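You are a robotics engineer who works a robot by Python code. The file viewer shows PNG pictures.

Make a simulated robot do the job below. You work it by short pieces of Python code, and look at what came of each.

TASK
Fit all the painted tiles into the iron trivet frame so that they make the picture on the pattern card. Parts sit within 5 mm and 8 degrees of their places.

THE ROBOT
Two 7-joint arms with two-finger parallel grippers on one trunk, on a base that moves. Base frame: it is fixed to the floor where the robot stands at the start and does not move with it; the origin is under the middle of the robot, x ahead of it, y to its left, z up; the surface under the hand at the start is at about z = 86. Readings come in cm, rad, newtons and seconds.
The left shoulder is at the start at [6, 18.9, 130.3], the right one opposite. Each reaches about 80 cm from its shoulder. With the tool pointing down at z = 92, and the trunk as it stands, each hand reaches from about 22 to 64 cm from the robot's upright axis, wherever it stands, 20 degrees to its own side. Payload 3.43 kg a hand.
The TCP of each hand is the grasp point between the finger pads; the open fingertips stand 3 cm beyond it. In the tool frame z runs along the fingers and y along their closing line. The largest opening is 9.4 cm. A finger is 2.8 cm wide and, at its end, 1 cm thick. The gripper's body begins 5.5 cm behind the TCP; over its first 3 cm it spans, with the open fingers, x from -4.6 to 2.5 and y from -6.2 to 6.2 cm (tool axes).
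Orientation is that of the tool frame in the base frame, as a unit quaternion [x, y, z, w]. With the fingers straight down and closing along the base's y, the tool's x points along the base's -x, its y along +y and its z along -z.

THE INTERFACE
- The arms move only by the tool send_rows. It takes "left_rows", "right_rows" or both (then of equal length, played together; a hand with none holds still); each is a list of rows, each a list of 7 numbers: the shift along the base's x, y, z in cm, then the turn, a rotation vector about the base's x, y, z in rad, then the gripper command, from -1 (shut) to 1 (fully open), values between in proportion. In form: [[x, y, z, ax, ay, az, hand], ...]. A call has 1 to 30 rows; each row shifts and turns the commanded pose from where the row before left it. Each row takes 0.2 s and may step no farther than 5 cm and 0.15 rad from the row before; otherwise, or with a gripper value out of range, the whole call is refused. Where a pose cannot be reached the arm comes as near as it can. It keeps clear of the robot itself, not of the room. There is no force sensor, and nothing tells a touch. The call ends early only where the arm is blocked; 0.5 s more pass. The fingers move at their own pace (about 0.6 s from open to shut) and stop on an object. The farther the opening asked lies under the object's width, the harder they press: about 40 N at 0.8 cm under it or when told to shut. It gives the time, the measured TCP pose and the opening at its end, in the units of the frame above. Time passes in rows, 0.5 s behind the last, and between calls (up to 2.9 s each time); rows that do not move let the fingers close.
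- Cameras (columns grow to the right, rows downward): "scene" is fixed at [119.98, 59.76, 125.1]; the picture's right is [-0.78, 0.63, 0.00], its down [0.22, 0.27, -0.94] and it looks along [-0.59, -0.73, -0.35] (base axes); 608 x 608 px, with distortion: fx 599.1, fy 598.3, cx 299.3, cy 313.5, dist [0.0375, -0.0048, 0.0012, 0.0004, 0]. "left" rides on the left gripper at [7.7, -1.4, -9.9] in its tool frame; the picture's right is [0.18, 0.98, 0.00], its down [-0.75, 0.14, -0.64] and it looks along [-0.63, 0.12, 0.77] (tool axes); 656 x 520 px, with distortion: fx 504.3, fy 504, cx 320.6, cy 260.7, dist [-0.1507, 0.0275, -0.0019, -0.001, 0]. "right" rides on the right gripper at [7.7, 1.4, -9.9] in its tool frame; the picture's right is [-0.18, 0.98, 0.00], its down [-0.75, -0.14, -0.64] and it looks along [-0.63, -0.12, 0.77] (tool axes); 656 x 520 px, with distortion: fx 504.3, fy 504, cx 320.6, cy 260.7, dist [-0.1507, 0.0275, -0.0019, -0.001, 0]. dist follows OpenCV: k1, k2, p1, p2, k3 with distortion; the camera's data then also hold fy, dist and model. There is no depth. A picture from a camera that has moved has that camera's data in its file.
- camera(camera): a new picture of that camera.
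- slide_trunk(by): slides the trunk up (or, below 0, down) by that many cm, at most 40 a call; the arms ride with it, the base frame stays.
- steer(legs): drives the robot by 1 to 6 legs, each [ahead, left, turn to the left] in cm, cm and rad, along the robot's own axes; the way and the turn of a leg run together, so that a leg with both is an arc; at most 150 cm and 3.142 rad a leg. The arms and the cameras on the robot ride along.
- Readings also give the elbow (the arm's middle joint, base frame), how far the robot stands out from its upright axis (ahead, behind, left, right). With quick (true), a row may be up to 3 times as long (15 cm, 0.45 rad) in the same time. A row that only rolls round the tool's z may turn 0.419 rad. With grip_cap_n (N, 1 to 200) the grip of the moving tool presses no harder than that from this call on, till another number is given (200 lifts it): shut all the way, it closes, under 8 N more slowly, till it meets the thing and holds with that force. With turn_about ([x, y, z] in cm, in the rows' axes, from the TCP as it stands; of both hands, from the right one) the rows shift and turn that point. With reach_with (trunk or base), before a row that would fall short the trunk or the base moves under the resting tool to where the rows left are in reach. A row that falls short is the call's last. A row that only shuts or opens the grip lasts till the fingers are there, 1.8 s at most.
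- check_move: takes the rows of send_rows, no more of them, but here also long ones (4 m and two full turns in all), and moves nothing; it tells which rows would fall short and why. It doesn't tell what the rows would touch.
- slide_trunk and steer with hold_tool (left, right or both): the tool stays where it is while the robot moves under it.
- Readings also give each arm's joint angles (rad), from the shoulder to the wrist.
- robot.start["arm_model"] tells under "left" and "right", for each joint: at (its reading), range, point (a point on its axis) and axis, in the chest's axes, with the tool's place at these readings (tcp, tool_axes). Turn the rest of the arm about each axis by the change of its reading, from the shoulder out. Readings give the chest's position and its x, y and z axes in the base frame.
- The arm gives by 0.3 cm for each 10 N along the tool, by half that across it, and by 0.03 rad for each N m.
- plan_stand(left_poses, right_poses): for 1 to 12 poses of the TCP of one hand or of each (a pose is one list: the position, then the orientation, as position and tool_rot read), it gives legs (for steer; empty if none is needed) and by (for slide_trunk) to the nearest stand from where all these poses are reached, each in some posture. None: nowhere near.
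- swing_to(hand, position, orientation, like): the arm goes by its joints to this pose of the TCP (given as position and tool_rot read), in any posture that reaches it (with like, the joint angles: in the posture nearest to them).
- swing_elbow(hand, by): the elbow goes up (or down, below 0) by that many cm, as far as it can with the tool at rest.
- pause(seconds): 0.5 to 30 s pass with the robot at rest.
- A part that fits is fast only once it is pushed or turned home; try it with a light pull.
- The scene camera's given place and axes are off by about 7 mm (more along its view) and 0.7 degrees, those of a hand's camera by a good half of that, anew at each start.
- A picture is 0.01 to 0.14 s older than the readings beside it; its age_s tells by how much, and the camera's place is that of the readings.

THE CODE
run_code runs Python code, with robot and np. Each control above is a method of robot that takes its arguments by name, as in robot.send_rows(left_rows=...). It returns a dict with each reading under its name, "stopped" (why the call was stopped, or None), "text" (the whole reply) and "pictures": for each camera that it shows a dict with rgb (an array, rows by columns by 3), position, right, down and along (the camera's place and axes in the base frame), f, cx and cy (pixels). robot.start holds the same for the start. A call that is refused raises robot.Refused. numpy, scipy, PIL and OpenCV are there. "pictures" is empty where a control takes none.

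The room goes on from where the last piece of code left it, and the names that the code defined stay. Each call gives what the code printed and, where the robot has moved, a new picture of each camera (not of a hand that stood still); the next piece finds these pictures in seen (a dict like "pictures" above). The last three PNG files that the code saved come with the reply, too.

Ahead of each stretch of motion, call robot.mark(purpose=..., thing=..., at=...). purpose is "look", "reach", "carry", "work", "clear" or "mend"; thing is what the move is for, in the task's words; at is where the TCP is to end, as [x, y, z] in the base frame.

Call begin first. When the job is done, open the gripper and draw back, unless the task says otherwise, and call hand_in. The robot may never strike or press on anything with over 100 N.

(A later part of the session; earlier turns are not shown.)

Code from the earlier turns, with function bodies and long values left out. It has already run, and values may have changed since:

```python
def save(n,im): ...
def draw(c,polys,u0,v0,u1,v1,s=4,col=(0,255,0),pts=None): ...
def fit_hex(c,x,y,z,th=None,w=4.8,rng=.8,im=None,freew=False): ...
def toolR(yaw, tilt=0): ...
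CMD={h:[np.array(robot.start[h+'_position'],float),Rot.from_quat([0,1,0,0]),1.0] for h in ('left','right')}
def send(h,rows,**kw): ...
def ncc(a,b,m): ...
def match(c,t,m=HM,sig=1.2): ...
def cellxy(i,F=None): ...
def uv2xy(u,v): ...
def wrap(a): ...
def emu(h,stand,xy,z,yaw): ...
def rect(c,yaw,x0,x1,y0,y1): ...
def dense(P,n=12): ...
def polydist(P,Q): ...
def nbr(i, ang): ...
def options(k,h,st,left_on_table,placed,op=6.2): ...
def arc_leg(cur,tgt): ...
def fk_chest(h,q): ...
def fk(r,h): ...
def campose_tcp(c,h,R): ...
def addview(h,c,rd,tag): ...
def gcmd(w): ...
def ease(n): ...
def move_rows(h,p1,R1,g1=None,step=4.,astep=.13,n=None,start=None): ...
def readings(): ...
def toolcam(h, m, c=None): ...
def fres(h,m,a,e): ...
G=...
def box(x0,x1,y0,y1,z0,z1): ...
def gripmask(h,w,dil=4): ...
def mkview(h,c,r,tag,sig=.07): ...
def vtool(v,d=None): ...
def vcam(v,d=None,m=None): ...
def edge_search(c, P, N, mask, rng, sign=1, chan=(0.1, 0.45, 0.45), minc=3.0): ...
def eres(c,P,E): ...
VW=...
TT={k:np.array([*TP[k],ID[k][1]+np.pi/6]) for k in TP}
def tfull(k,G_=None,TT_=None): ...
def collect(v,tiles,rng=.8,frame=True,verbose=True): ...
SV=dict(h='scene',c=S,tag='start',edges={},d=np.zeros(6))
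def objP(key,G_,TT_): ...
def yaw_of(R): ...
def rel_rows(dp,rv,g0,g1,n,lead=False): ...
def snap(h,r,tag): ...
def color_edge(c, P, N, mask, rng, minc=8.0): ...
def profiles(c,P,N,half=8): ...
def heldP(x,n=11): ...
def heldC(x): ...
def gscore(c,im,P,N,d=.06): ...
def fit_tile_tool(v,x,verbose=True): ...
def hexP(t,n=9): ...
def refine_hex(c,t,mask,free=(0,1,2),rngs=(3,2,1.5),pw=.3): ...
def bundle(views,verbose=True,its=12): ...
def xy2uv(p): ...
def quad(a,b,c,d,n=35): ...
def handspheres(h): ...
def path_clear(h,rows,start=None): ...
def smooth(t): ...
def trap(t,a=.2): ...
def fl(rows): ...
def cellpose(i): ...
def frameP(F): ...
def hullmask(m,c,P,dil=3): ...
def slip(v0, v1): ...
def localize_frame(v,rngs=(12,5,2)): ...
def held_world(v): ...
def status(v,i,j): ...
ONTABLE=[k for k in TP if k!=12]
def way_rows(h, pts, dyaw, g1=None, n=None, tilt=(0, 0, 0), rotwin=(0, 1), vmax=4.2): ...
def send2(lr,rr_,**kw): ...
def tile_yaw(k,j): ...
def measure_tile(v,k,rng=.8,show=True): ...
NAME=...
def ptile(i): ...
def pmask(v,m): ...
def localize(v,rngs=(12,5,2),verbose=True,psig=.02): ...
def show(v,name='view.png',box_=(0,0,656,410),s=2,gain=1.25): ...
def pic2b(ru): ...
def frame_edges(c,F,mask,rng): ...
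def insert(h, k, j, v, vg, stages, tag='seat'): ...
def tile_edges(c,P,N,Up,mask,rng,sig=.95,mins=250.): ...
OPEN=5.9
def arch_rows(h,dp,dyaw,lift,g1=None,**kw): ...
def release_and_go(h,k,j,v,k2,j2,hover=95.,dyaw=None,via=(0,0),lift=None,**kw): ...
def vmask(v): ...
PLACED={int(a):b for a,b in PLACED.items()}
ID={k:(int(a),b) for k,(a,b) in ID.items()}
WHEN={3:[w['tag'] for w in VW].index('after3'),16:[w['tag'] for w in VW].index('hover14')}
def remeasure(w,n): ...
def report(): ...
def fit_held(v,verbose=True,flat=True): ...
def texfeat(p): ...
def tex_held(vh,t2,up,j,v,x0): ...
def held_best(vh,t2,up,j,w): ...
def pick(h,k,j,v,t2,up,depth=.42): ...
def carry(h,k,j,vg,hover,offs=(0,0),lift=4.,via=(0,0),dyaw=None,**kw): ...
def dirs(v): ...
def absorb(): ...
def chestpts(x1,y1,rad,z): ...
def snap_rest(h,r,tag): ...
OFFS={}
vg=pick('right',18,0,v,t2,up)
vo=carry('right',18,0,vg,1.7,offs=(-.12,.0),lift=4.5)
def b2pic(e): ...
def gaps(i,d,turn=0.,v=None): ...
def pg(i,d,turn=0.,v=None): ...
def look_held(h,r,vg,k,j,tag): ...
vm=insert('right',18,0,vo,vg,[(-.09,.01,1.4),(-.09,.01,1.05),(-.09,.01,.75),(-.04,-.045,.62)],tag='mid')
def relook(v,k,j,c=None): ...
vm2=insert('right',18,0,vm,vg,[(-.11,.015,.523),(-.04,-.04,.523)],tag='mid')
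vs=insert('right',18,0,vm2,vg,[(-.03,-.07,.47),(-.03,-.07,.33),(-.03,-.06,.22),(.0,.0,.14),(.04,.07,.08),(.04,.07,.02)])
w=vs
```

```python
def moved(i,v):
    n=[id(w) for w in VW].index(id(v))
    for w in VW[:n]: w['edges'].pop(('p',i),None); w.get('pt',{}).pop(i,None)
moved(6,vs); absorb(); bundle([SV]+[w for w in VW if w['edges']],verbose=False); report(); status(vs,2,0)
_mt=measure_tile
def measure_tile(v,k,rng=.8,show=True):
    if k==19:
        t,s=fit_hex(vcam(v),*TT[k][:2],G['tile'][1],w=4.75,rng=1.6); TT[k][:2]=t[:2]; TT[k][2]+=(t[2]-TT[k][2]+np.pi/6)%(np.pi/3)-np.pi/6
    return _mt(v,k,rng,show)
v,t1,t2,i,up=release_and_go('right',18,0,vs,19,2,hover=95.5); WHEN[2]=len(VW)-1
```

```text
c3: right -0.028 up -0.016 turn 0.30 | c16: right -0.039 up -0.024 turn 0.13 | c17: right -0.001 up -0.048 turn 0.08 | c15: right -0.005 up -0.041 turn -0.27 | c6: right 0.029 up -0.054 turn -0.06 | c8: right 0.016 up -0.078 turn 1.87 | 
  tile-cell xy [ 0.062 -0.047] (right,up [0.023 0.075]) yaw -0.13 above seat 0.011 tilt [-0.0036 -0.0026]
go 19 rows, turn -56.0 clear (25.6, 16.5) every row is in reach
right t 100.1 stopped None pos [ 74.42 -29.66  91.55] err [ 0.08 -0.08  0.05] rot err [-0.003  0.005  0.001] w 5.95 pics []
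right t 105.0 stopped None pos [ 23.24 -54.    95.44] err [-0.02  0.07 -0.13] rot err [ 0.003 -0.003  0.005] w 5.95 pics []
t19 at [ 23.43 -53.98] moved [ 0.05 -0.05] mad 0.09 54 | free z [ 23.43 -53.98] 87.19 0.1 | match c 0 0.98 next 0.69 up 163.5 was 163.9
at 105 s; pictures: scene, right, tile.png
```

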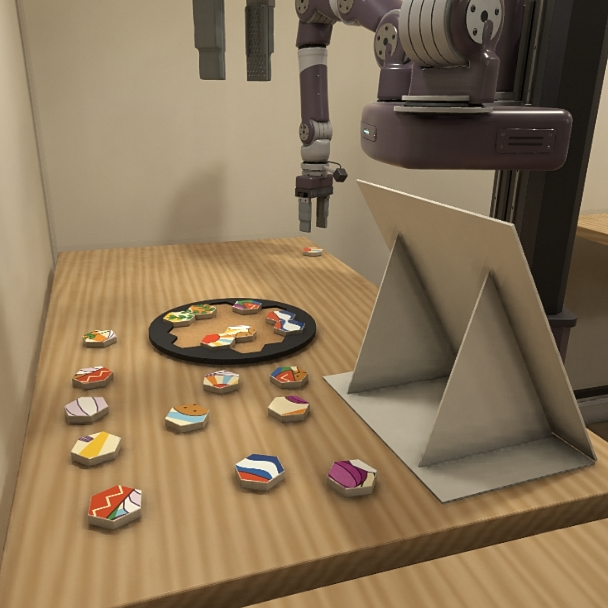

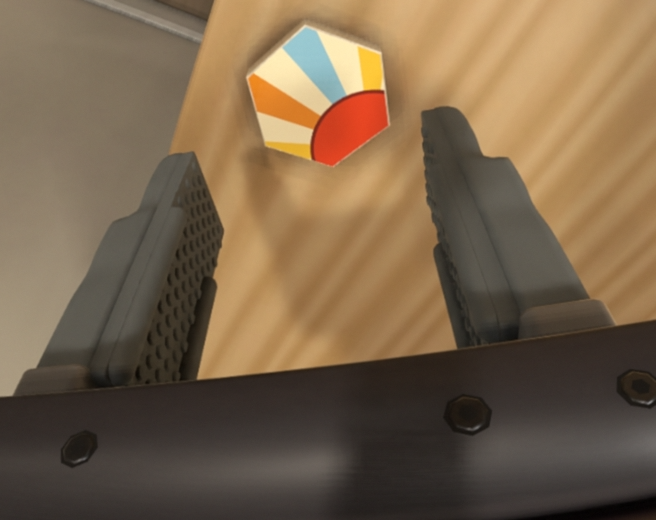

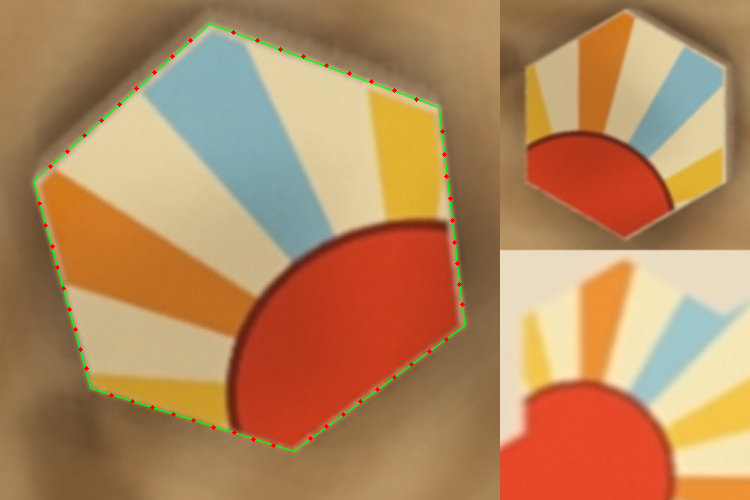

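```python
assert i==0
OFFS['right']=np.array([-.03,-.05,-.02])
vg=pick('right',19,2,v,t2,up)
vo=carry('right',19,2,vg,1.7,offs=(.1,.02),lift=4.5,via=(2,-4),dyaw=176)
```

```text
pick [ 0.17 -0.01 -5.72] [-0.001  0.005 -0.007] hover fk-cmd [ 0.06  0.04 -0.07]
right t 107.6 stopped None pos [ 23.54 -54.09  89.65] err [ 0.11 -0.01 -0.2 ] rot err [ 0.005 -0.003  0.003] w 4.73 pics []
held [ 0.119 -0.01   2.575  0.001 -0.002 -0.   ] [(7, 0.11), (11, 0.05), (10, -0.13), (9, 0.15), (10, 0.1), (11, 0.02)] mad 0.16 score 39.1
  tex [ 0.051 -0.028  2.689 -0.003 -0.002 -0.   ] 0.88
fk moved [ 0.15 -0.07 -5.7 ]
Traceback (most recent call last):
  File "code60", line 4, in <module>
    vg=pick('right',19,2,v,t2,up)
  File "code46", line 15, in pick
    assert 4.6<vg['w']<4.9 and abs(x[0])<.4 and 2.3<x[2]<2.8 and vg['hdiff']<.1, 'grip not as planned'
           ^^^^^^^^^^^^^^^^^^^^^^^^^^^^^^^^^^^^^^^^^^^^^^^^^^^^^^^^^^^^^^^^^^^^
AssertionError: grip not as planned
at 108 s; pictures: scene, right, held.png
```

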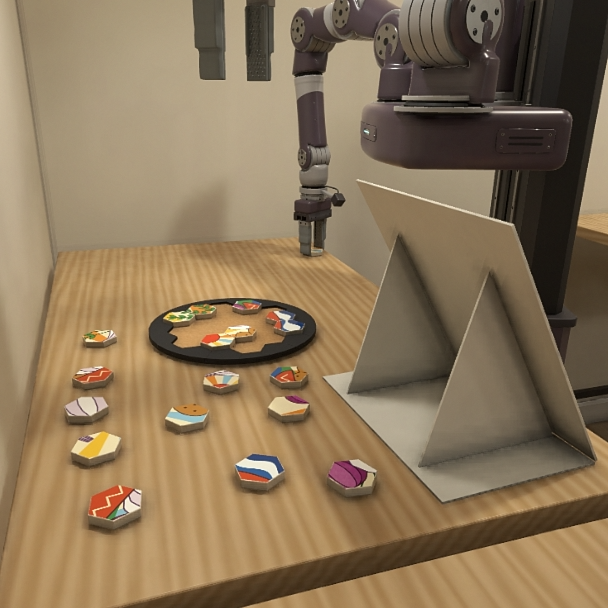

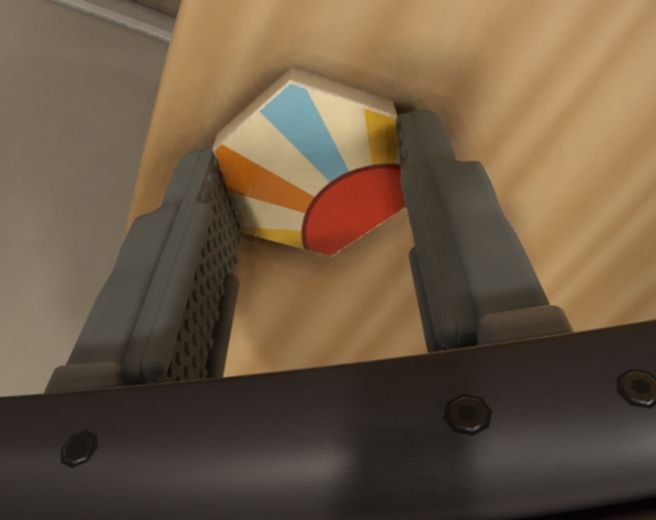

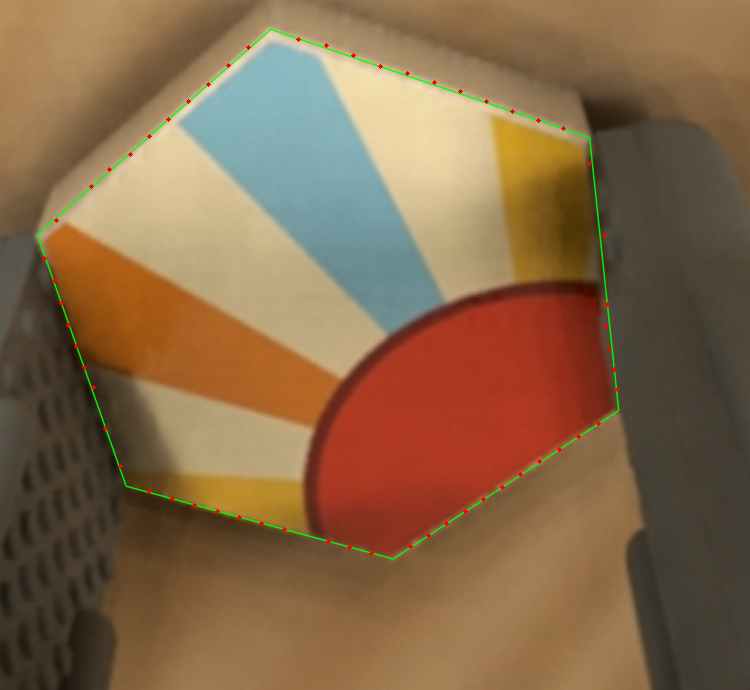

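```python
vg=VW[-1]; print(vg['tag'],vg['held'])
def held_best(vh,t2,up,j,w):
    x,E,c=fit_held(w); vh['cam0']=vh.get('cam0') or vcam(vh); y,q=tex_held(vh,t2,up,j,w,x); print('  tex',y.round(3),round(q,2))
    df=np.abs(x-y)[:3].max(); w['held']=(x+y)/2 if (q>.6 and df<.07) else x; w['hdiff']=df if w['hscore']<34 else 0
    return w['held'],E,c
vo=carry('right',19,2,vg,1.7,offs=(.1,.02),lift=4.5,via=(2,-4),dyaw=176); old=vo['held'].copy(); fit_held(vo); vo['held']=old
```

```text
grip19 [ 0.11897627 -0.01000573  2.57483876  0.00121413 -0.00233571 -0.00019139]
carry 28 rows, turn 177.0 clear (20.3, 16.0) every row is in reach
right t 113.7 stopped None pos [ 77.63 -20.28  92.2 ] err [ 0.06  0.07 -0.07] rot err [-0.003  0.003 -0.   ] w 4.73 pics []
slip (array([-0.01, -0.26]), np.float64(0.94))
over19 d [ 0.061 -0.053  0.013  0.     0.     0.   ] rim (21, 0.07) tiles {3: (14, 0.04, (0.01, 0.0, -0.0)), 8: (30, 0.17, (0.01, 0.02, -0.02))}
  tile-cell xy [0.11  0.008] (right,up [-0.045  0.101]) yaw -0.10 above seat 1.685 tilt [-0.0011  0.0038]
  gaps at [-0.045  0.101] {'URrim': -0.023, 'ULrim': -0.068, 'Lrim': -0.003, 'DL3': 0.164}
held [ 0.109 -0.022  2.583 -0.003  0.001 -0.   ] [(8, 0.12), (11, -0.05), (11, 0.02), (9, 1.23), (11, -0.04), (11, 0.07)] mad 0.15 score 38.5
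at 114 s; pictures: scene, right, view.png
```

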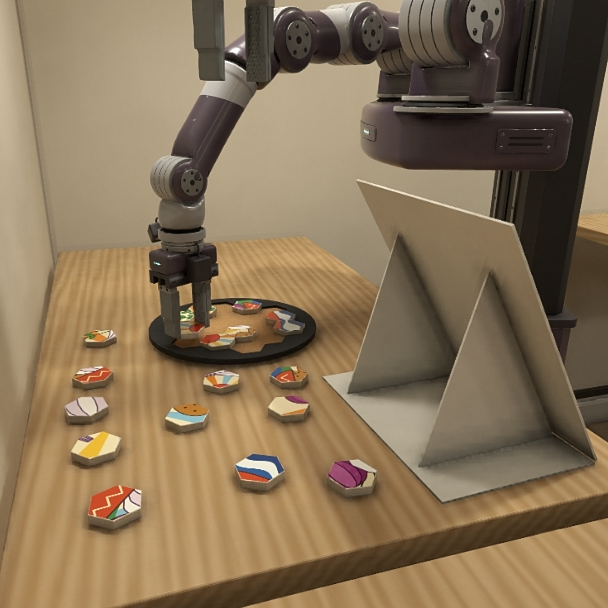

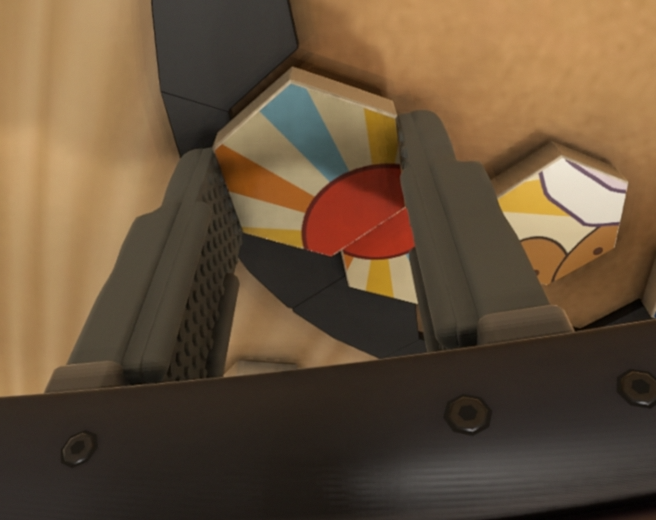

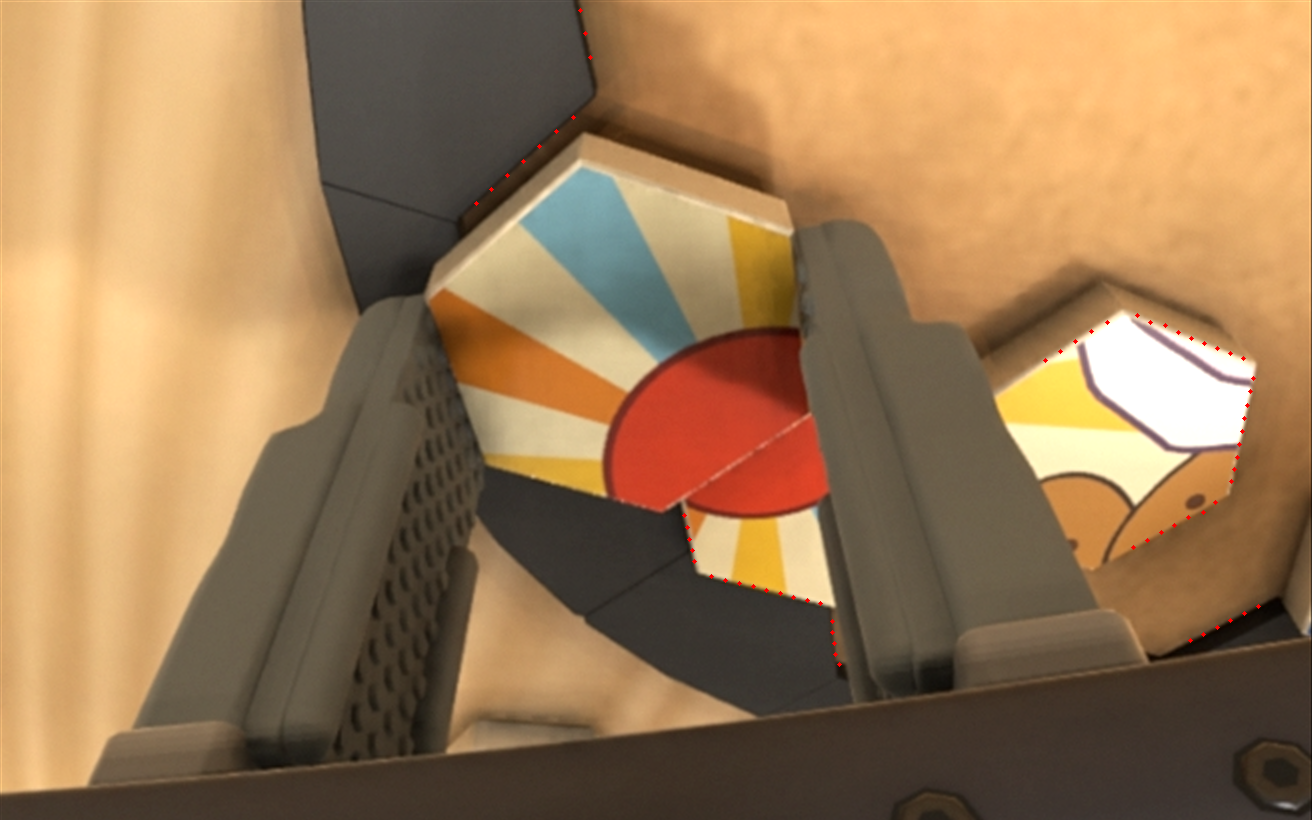

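```python
def offs_(w): print('  joints',w['r'][w['h']+'_joint angles'],'fk-cmd',(w['pf']-w['cmd'][0]).round(2),'vis-cmd',(vtool(w)[0]-w['cmd'][0]).round(2))
offs_(vo)
vm=insert('right',19,2,vo,vg,[(.03,.04,1.4),(.07,.01,1.1),(.07,.01,.85),(.06,-.08,.74),(.06,-.08,.6)],tag='mid'); offs_(vm)
```

```text
joints [-0.777, 1.546, -0.073, 1.009, 0.005, 0.658, -1.677] fk-cmd [ 0.03  0.1  -0.03] vis-cmd [ 0.1   0.05 -0.03]
  tile-cell xy [0.11  0.008] (right,up [-0.045  0.101]) yaw -0.10 above seat 1.685 tilt [-0.0011  0.0038]
right t 115.1 stopped None pos [ 77.58 -20.36  91.18] err [ 0.22  0.03 -0.01] rot err [-0.003  0.006  0.005] w 4.73 pics []
slip (array([-0.01, -0.27]), np.float64(0.94))
mid19 d [-0.014 -0.056 -0.039  0.     0.001  0.   ] rim (11, 0.09) tiles {3: (18, 0.06, (0.0, 0.01, 0.0)), 8: (28, 0.11, (0.01, 0.02, -0.02))}
  tile-cell xy [-0.091 -0.086] (right,up [ 0.111 -0.056]) yaw 0.29 above seat 0.621 tilt [-0.0037  0.0027]
  gaps at [ 0.111 -0.056] {'URrim': 0.03, 'ULrim': 0.142, 'Lrim': 0.149, 'DL3': 0.121}
  commanded [-0.205 -0.037 -1.085] moved [-0.201 -0.093 -1.064] fk [-0.093 -0.146 -0.991]
  joints [-0.775, 1.578, -0.075, 0.979, 0.003, 0.66, -1.684] fk-cmd [ 0.15 -0.01  0.06] vis-cmd [ 0.11  0.   -0.01]
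at 115 s; pictures: scene, right, view.png
```

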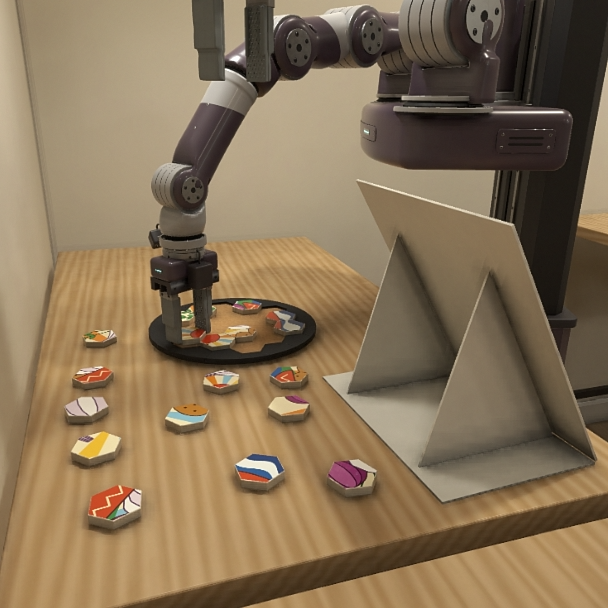

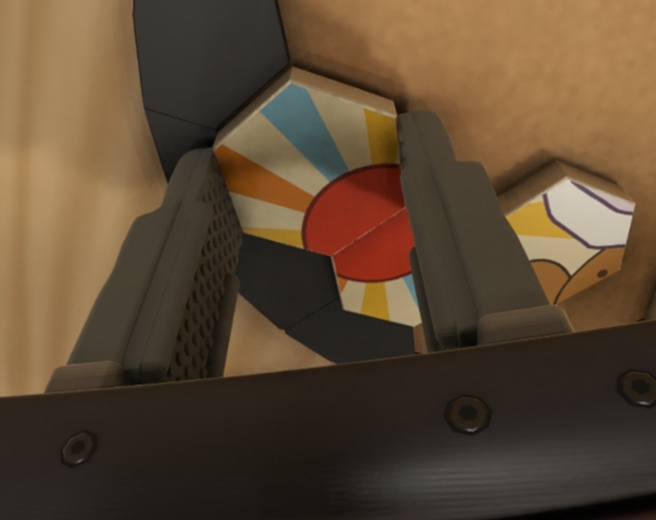

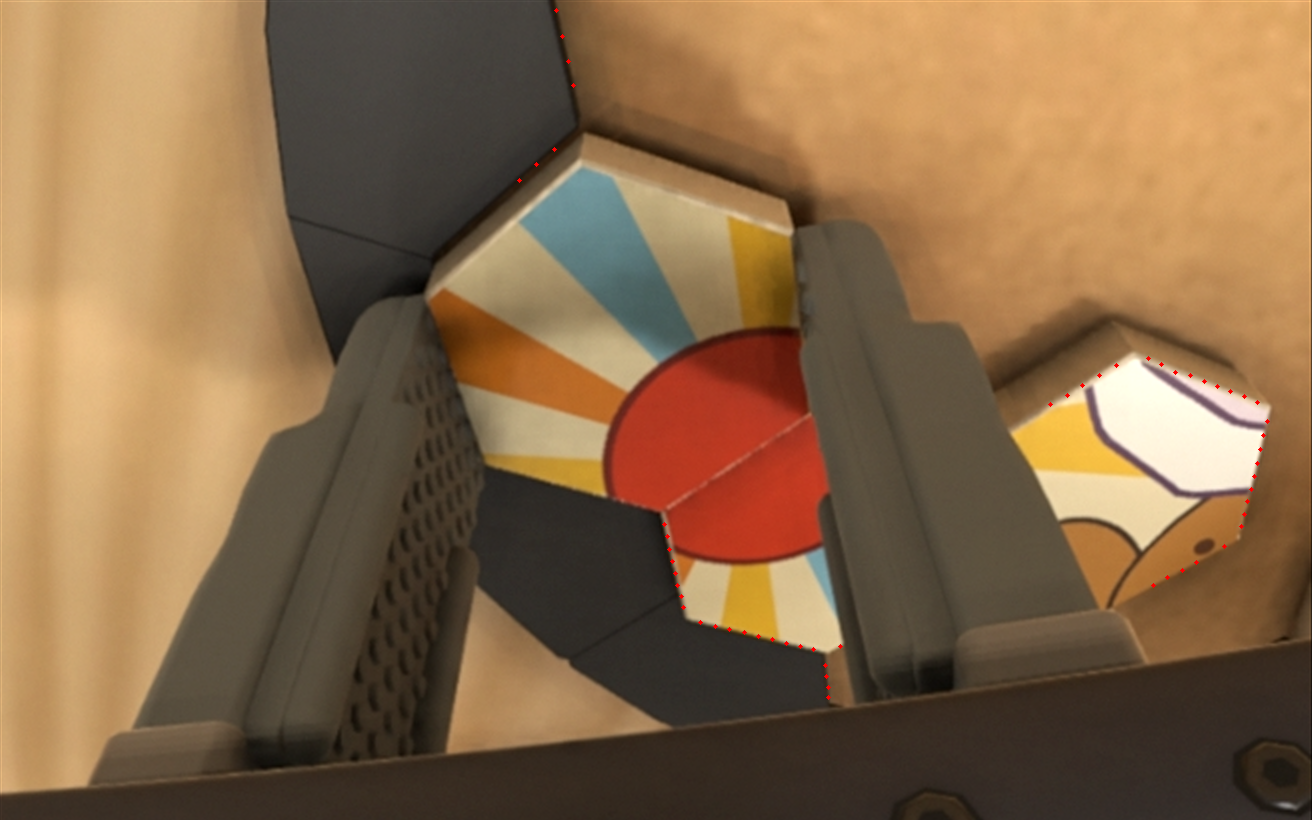

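```python
vs=insert('right',19,2,vm,vg,[(.08,-.08,.52),(.08,-.08,.36),(.08,-.08,.2),(.03,-.02,.12),(-.02,.04,.08),(-.02,.04,.03)]); offs_(vs)
```

```text
tile-cell xy [-0.091 -0.086] (right,up [ 0.111 -0.056]) yaw 0.29 above seat 0.621 tilt [-0.0037  0.0027]
right t 116.6 stopped None pos [ 77.59 -20.31  90.49] err [ 0.09 -0.01 -0.11] rot err [-0.005  0.01   0.003] w 4.73 pics []
slip (array([-0.01, -0.26]), np.float64(0.94))
seat19 d [-0.098 -0.101  0.016  0.     0.     0.002] rim (5, 0.08) tiles {3: (18, 0.06, (0.02, -0.0, 0.0)), 8: (29, 0.13, (-0.0, 0.01, -0.02))}
  tile-cell xy [-0.028 -0.076] (right,up [ 0.081 -0.001]) yaw 0.03 above seat 0.034 tilt [-0.0059  0.0005]
  gaps at [ 0.081 -0.001] {'URrim': 0.003, 'ULrim': 0.084, 'Lrim': 0.124, 'DL3': 0.128}
  commanded [ 0.135  0.091 -0.591] moved [ 0.063  0.01  -0.587] fk [ 0.121  0.045 -0.596]
  joints [-0.778, 1.607, -0.08, 0.944, -0.002, 0.674, -1.672] fk-cmd [ 0.13 -0.05  0.06] vis-cmd [ 0.04 -0.07 -0.01]
at 117 s; pictures: scene, right, view.png
```

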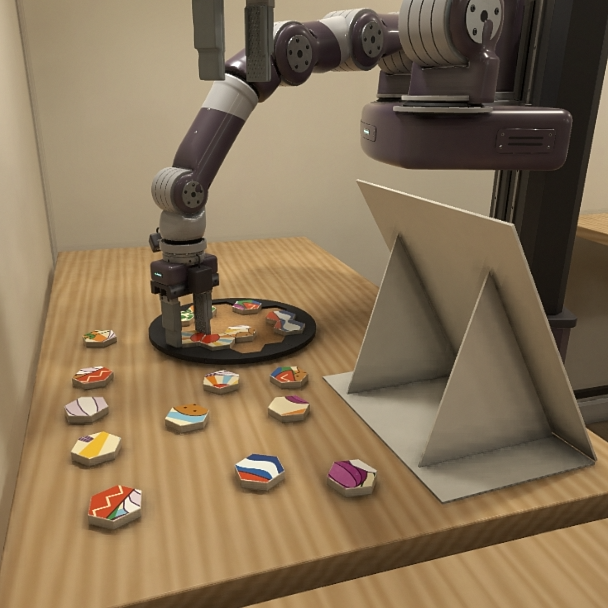

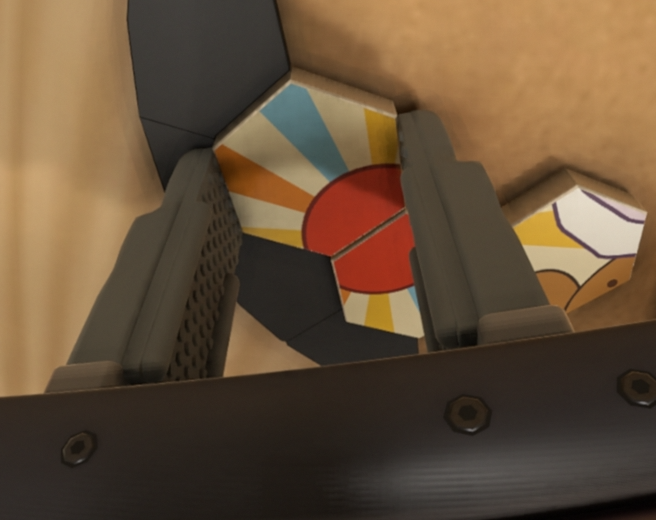

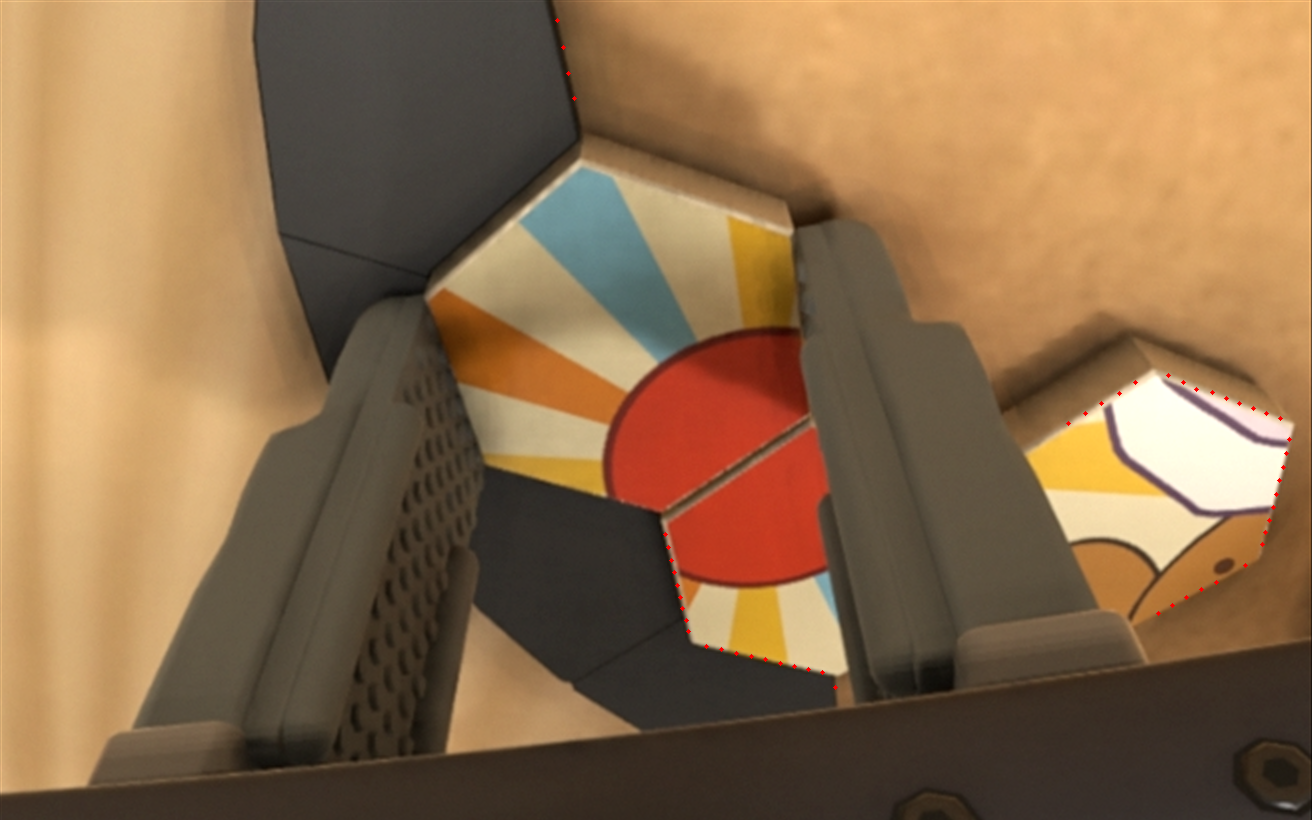

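```python
vs=insert('right',19,2,vs,vg,[(-.06,.03,.04)],tag='shift'); offs_(vs)
```

```text
tile-cell xy [-0.028 -0.076] (right,up [ 0.081 -0.001]) yaw 0.03 above seat 0.034 tilt [-0.0059  0.0005]
right t 117.0 stopped None pos [ 77.57 -20.28  90.49] err [-0.01 -0.1  -0.11] rot err [-0.003  0.006  0.008] w 4.73 pics []
slip (array([-0.  , -0.26]), np.float64(0.94))
shift19 d [-0.113 -0.116  0.01   0.     0.001 -0.   ] rim (5, 0.14) tiles {3: (18, 0.04, (0.01, 0.0, 0.0)), 8: (29, 0.13, (0.0, -0.0, -0.02))}
  tile-cell xy [-0.042 -0.048] (right,up [ 0.06  -0.023]) yaw 0.09 above seat 0.037 tilt [-0.0041 -0.0002]
  gaps at [ 0.06  -0.023] {'URrim': 0.032, 'ULrim': 0.091, 'Lrim': 0.101, 'DL3': 0.113}
  commanded [0.077 0.122 0.006] moved [-0.013  0.027  0.003] fk [0.028 0.06  0.021]
  joints [-0.78, 1.604, -0.079, 0.948, -0.005, 0.67, -1.67] fk-cmd [ 0.08 -0.11  0.07] vis-cmd [-0.05 -0.17 -0.01]
at 117 s; pictures: scene, view.png
```

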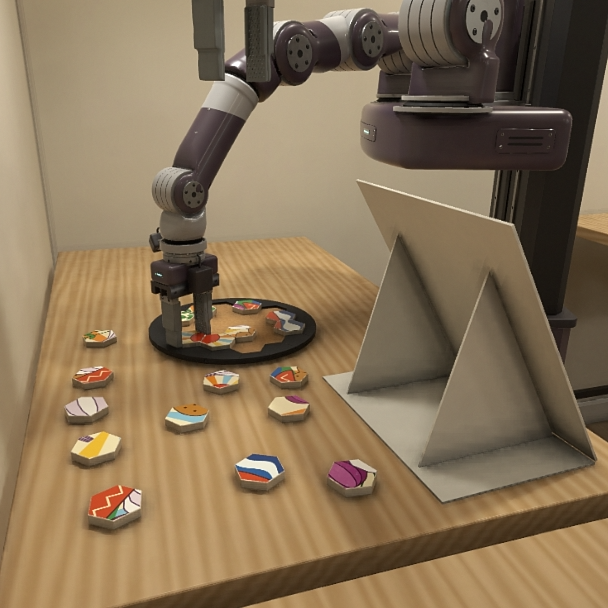

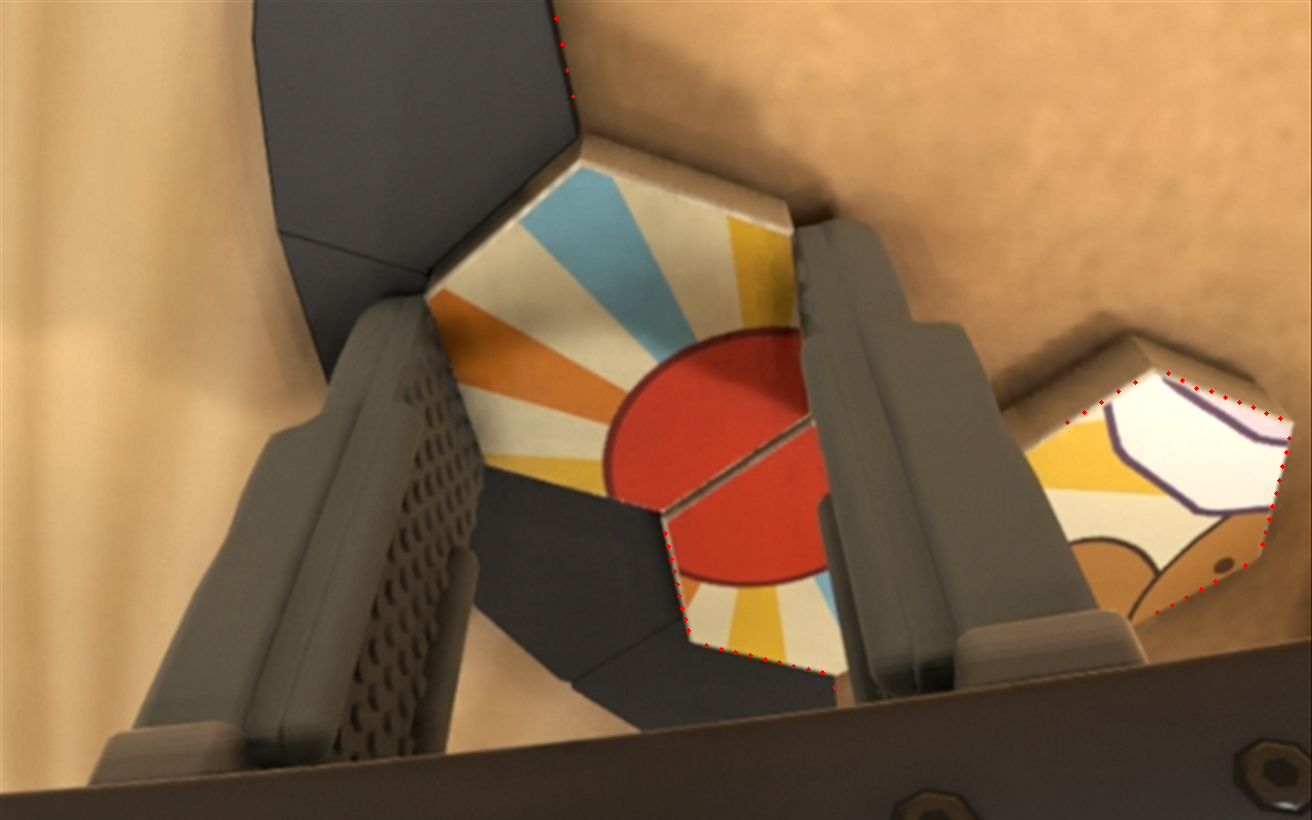

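```python
h='right'; v=vs; q,Rw=held_world(v); p,R=vtool(v); go=gcmd(OPEN); first=[[0,0,0,0,0,0,go],[0,0,.8,0,0,0,go]]
robot.mark(purpose='clear',thing=NAME[19],at=[float(a) for a in p+[0,0,.8]]); send(h,first)
TT[('p',0)]=np.r_[q[:2],G['frame'][2]+np.pi/6+wrap(yaw_of(Rw)-G['frame'][2]-2*np.pi/3)]; PLACED[0]=19; ONTABLE.remove(19); WHEN[0]=len(VW)
n=19; p=CMD['right'][0]
rr_=way_rows('right',[np.array([74,-23,98.])-p,np.array([58,-39,108.])-p,np.array([40,-50,112.])-p],np.radians(-130),n=n)
tg=np.r_[TT[7][:2],95.]; pl=CMD['left'][0]; dy=wrap(tile_yaw(7,-1)-yaw_of(CMD['left'][1]))
lr=way_rows('left',[tg-pl],dy,n=n)
for w in lr[2:]: w[6]=go
print(path_clear('left',lr),np.linalg.norm(np.array(rr_)[:,:3],axis=1).max(),np.abs(np.array(rr_)[:,5]).max()); chk=robot.check_move(left_rows=fl(lr),right_rows=fl(rr_))['text']; print(chk); assert chk.startswith('every')
robot.mark(purpose='reach',thing=NAME[7],at=[float(a) for a in tg])
r=send2(lr,rr_); v=snap('left',r,'hover7'); t1,t2,i,up=measure_tile(v,7); print(r['chest position'],r['left_joint angles'])
```

```text
right t 118.8 stopped None pos [ 77.52 -20.17  91.22] err [-0.06  0.01 -0.18] rot err [ 0.001  0.002 -0.002] w 5.93 pics []
(13.6, 11.0) 3.733002289722567 0.13570143705697596
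every row is in reach
left t 123.7 stopped None pos [88.96 -0.38 95.09] err [ 0.01 -0.13  0.09] rot err [-0.002 -0.     0.004] w 5.89
right t 123.7 stopped None pos [ 40.12 -49.96 111.8 ] err [ 0.12  0.04 -0.2 ] rot err [ 0.004 -0.002  0.002] w 5.93
t7 at [89.06 -0.26] moved [ 0.11 -0.01] mad 0.17 53 | free z [89.07 -0.28] 87.12 0.09 | match c 7 0.97 next 0.59 up -15.7 was -15.4
[34.15, -5.99, 133.47] [0.578, 0.869, 0.661, 1.356, 0.017, 0.258, -1.203]
at 124 s; pictures: scene, right, left, tile.png
```

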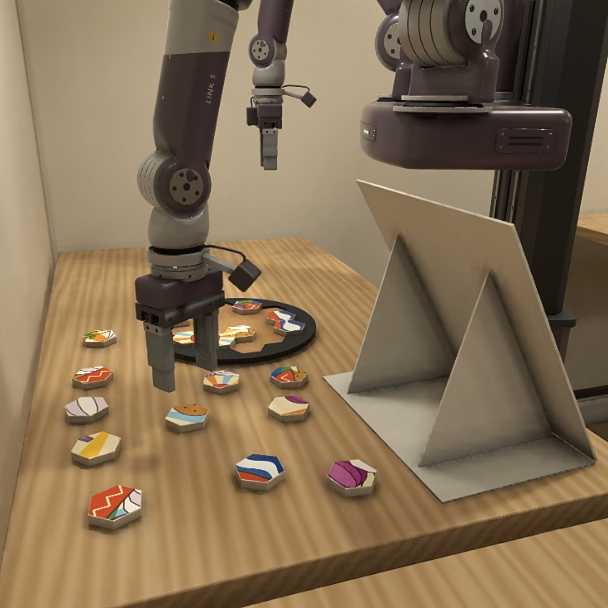

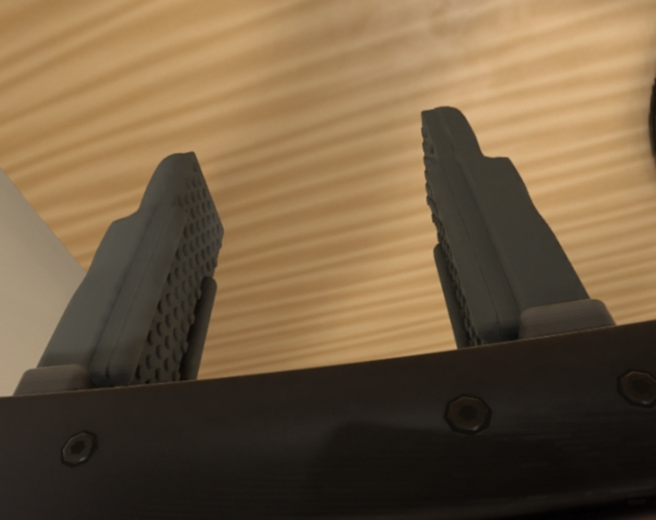

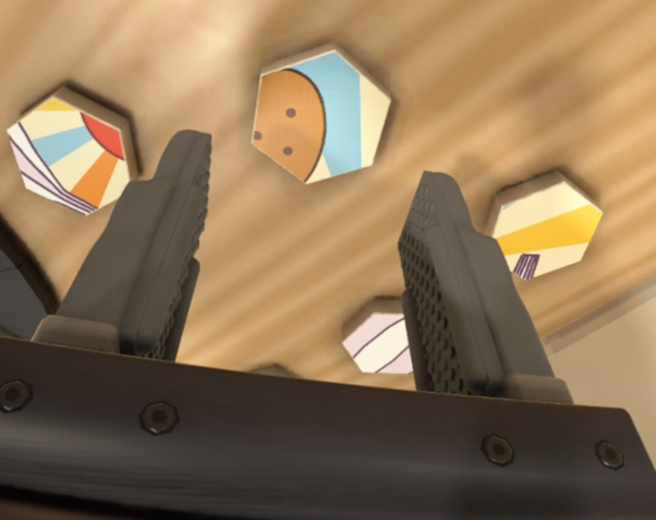

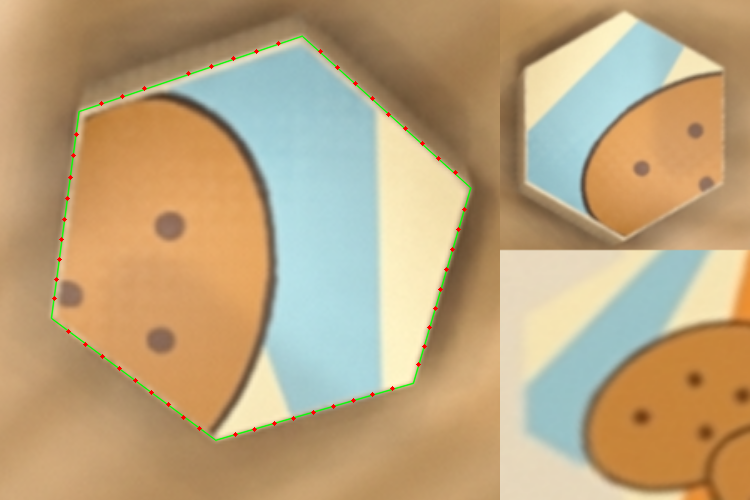

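```python
def pick(h,k,j,v,t2,up,depth=.42,xoff=0.):
    p,R=vtool(v); z=t2[4]; v['cam0']=vcam(v); Rg=toolR(up+j*np.pi/3)
    assert abs(z-G['tile'][1])<.35
    tgt=np.array([t2[0],t2[1],z-depth+3])-Rg.apply([xoff,0,0]); dp=tgt-p; rv=(Rg*R.inv()).as_rotvec(); print('pick',dp.round(2),rv.round(3),'hover fk-cmd',(v['pf']-CMD[h][0]).round(2))
    assert np.linalg.norm(rv)<.3 and np.linalg.norm(dp[:2])<2
    g=CMD[h][2]; rows=rel_rows(dp,rv,g,g,4,True); pc=path_clear(h,rows); chk=robot.check_move(**{h+'_rows':fl(rows)})['text']; print('  clear',pc,chk); assert chk.startswith('every') and pc[0]>1.2 and pc[1]>-.3
    robot.mark(purpose='reach',thing=NAME[k],at=[float(a) for a in tgt])
    r=send(h,rows+[[0,0,0,0,0,0,-1]],grip_cap_n=15)
    vg=snap(h,r,f'grip{k}'); x,E,c=held_best(v,t2,up,j,vg); print('fk moved',(vg['pf']-v['pf']).round(2))
    save('held.png',draw(c,[heldC(x)],200,70,450,300,2.5,pts=E['uv']))
    assert 4.6<vg['w']<4.9 and abs(x[0]-xoff)<.3 and 2.3<x[2]<2.8 and vg['hdiff']<.1, 'grip not as planned'
    return vg
assert i==7
vg=pick('left',7,-1,v,t2,up,xoff=-.22)
vo=carry('left',7,-1,vg,1.7,offs=(-.08,-.05),lift=4.2); offs_(vo)
```

```text
pick [ 0.13  0.25 -5.4 ] [ 0.005 -0.003 -0.008] hover fk-cmd [-0.13 -0.05  0.1 ]
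  clear (17.3, 11.0) every row is in reach
left t 126.4 stopped None pos [88.93 -0.15 89.88] err [-0.15 -0.15  0.28] rot err [ 0.     0.002 -0.   ] w 4.76 pics []
held [-0.145 -0.002  2.665 -0.     0.     0.001] [(9, 0.74), (11, 0.02), (11, -0.08), (4, -0.7), (10, 0.06), (11, -0.06)] mad 0.11 score 41.3
  tex [-0.162  0.007  2.706  0.001  0.     0.001] 0.84
fk moved [ 0.21  0.1  -5.24]
carry 10 rows, turn -4.0 clear (8.4, 11.0) every row is in reach
left t 129.5 stopped None pos [ 71.22 -12.7   92.21] err [-0.15 -0.18  0.11] rot err [ 0.003  0.003 -0.002] w 4.76 pics []
slip (array([-0.01,  0.14]), np.float64(0.97))
over7 d [-0.065  0.098  0.045 -0.001 -0.001  0.   ] rim (19, 0.08) tiles {3: (16, 0.33, (0.0, 0.01, 0.0)), 16: (27, 0.33, (-0.01, -0.01, 0.0)), 17: (16, 0.04, (0.0, 0.0, -0.0)), 8: (14, 0.22, (0.01, -0.01, -0.0)), 0: (15, 0.1, (0.0, -0.0, -0.0))}
  tile-cell xy [-0.122  0.244] (right,up [-0.188 -0.198]) yaw -0.10 above seat 1.580 tilt [-0.0006  0.0021]
  gaps at [-0.188 -0.198] {'R8': 0.253, 'UR3': 0.306, 'ULrim': 0.119, 'Lrim': -0.146, 'DLrim': -0.224}
  joints [0.003, 0.838, 0.782, 1.677, 0.014, -0.155, -0.709] fk-cmd [-0.08 -0.12  0.05] vis-cmd [-0.22 -0.03  0.14]
at 130 s; pictures: scene, left, held.png, view.png
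```

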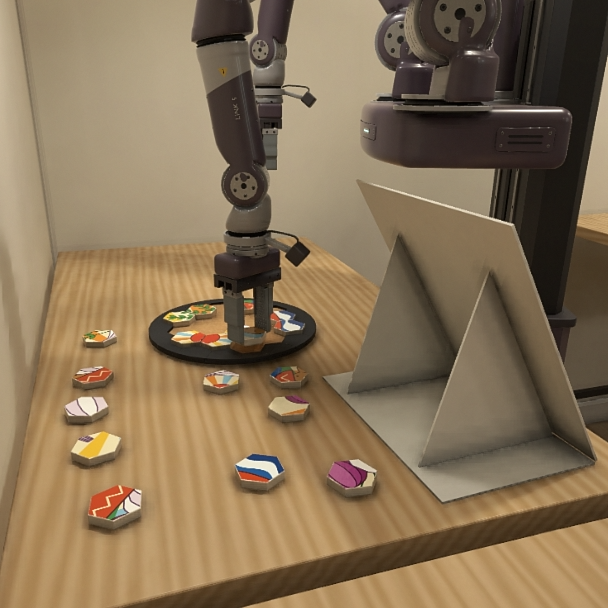

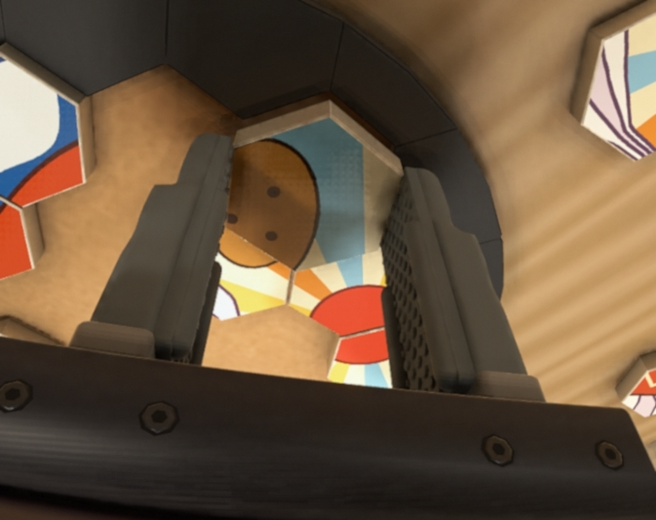

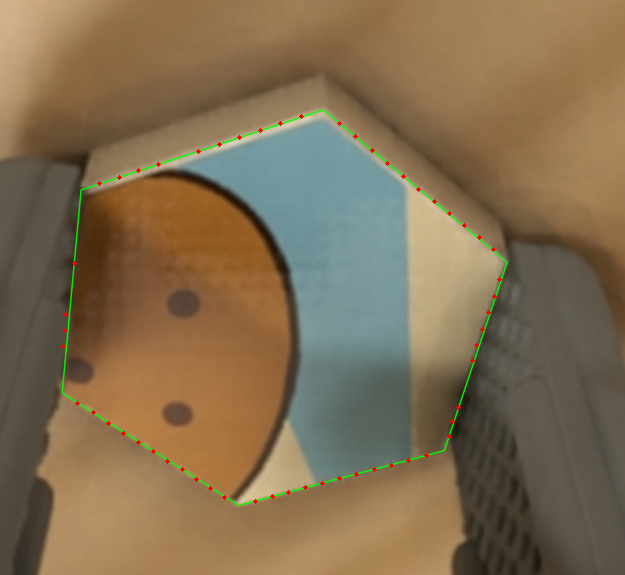

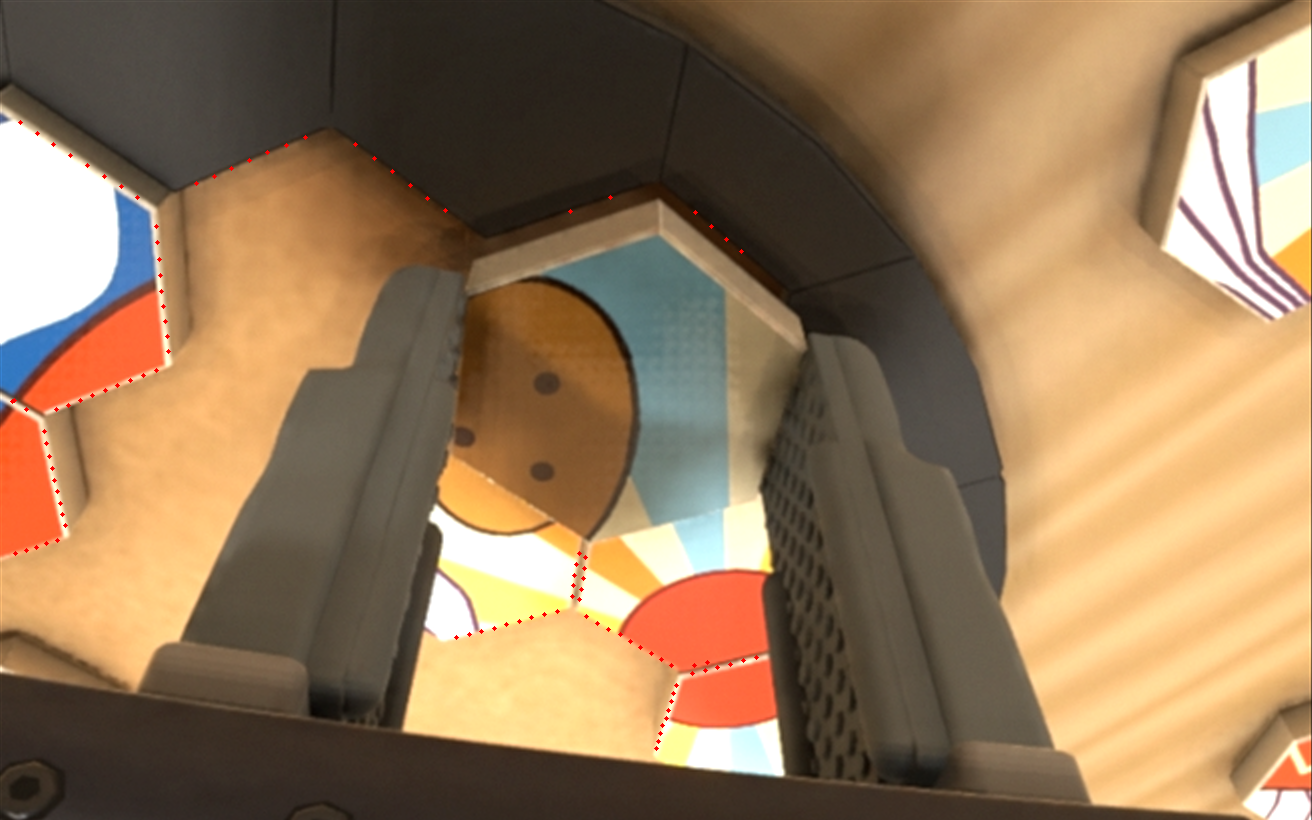

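```python
moved(3,[w for w in VW if w['tag']=='shift19'][0]); absorb(); bundle([SV]+[w for w in VW if w['edges']],verbose=False); report(); localize(vo); e,ey,hz=status(vo,7,-1); pg(7,(.04,.01),0,vo)
vm=insert('left',7,-1,vo,vg,[(-.12,-.12,1.3),(-.09,-.08,1.05),(-.09,-.08,.82),(-.02,-.03,.72),(.04,.01,.62)],tag='mid'); offs_(vm)
```

```text
c3: right -0.048 up -0.016 turn 0.34 | c16: right -0.044 up -0.020 turn 0.08 | c17: right -0.011 up -0.040 turn 0.08 | c15: right -0.019 up -0.037 turn -0.27 | c6: right 0.029 up -0.067 turn -0.08 | c8: right -0.003 up -0.066 turn 0.44 | c2: right 0.032 up 0.059 turn -0.13 | c0: right 0.040 up -0.043 turn 0.01 | 
over7 d [-0.042  0.094  0.041 -0.001 -0.     0.   ] rim (20, 0.06) tiles {3: (16, 0.28, (-0.01, 0.0, 0.0)), 16: (27, 0.33, (-0.01, -0.01, 0.0)), 17: (16, 0.04, (-0.0, 0.01, -0.0)), 8: (14, 0.07, (-0.0, -0.0, 0.0)), 0: (15, 0.14, (0.01, -0.01, 0.0))}
  tile-cell xy [-0.115  0.226] (right,up [-0.174 -0.185]) yaw -0.09 above seat 1.540 tilt [-0.0008  0.0024]
  gaps at [0.04 0.01] {'R8': 0.037, 'UR3': 0.006, 'ULrim': 0.054, 'Lrim': 0.083, 'DLrim': 0.072}
  tile-cell xy [-0.115  0.226] (right,up [-0.174 -0.185]) yaw -0.09 above seat 1.540 tilt [-0.0008  0.0024]
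left t 130.8 stopped None pos [ 71.48 -13.    91.27] err [-0.   -0.22  0.09] rot err [ 0.003  0.003 -0.004] w 4.76 pics []
slip (array([-0.01,  0.15]), np.float64(0.97))
mid7 d [ 0.02   0.069  0.081 -0.001  0.    -0.001] rim (27, 0.07) tiles {3: (20, 0.21, (-0.01, -0.01, 0.0)), 16: (24, 0.24, (-0.01, -0.0, -0.0)), 17: (9, 0.06, (-0.0, 0.0, 0.0)), 8: (17, 0.12, (-0.01, 0.0, 0.0)), 0: (12, 0.09, (-0.01, 0.0, -0.0))}
  tile-cell xy [ 0.097 -0.034] (right,up [-0.001  0.103]) yaw -0.14 above seat 0.594 tilt [-0.0025  0.0034]
  gaps at [-0.001  0.103] {'R8': 0.07, 'UR3': -0.049, 'ULrim': -0.05, 'Lrim': 0.038, 'DLrim': 0.128}
  commanded [ 0.11  -0.267 -0.92 ] moved [ 0.212 -0.26  -0.945] fk [ 0.123 -0.195 -0.936]
  joints [0.0, 0.874, 0.778, 1.644, 0.017, -0.152, -0.709] fk-cmd [-0.07 -0.05  0.04] vis-cmd [-0.09 -0.03  0.11]
at 131 s; pictures: scene, left, view.png
```

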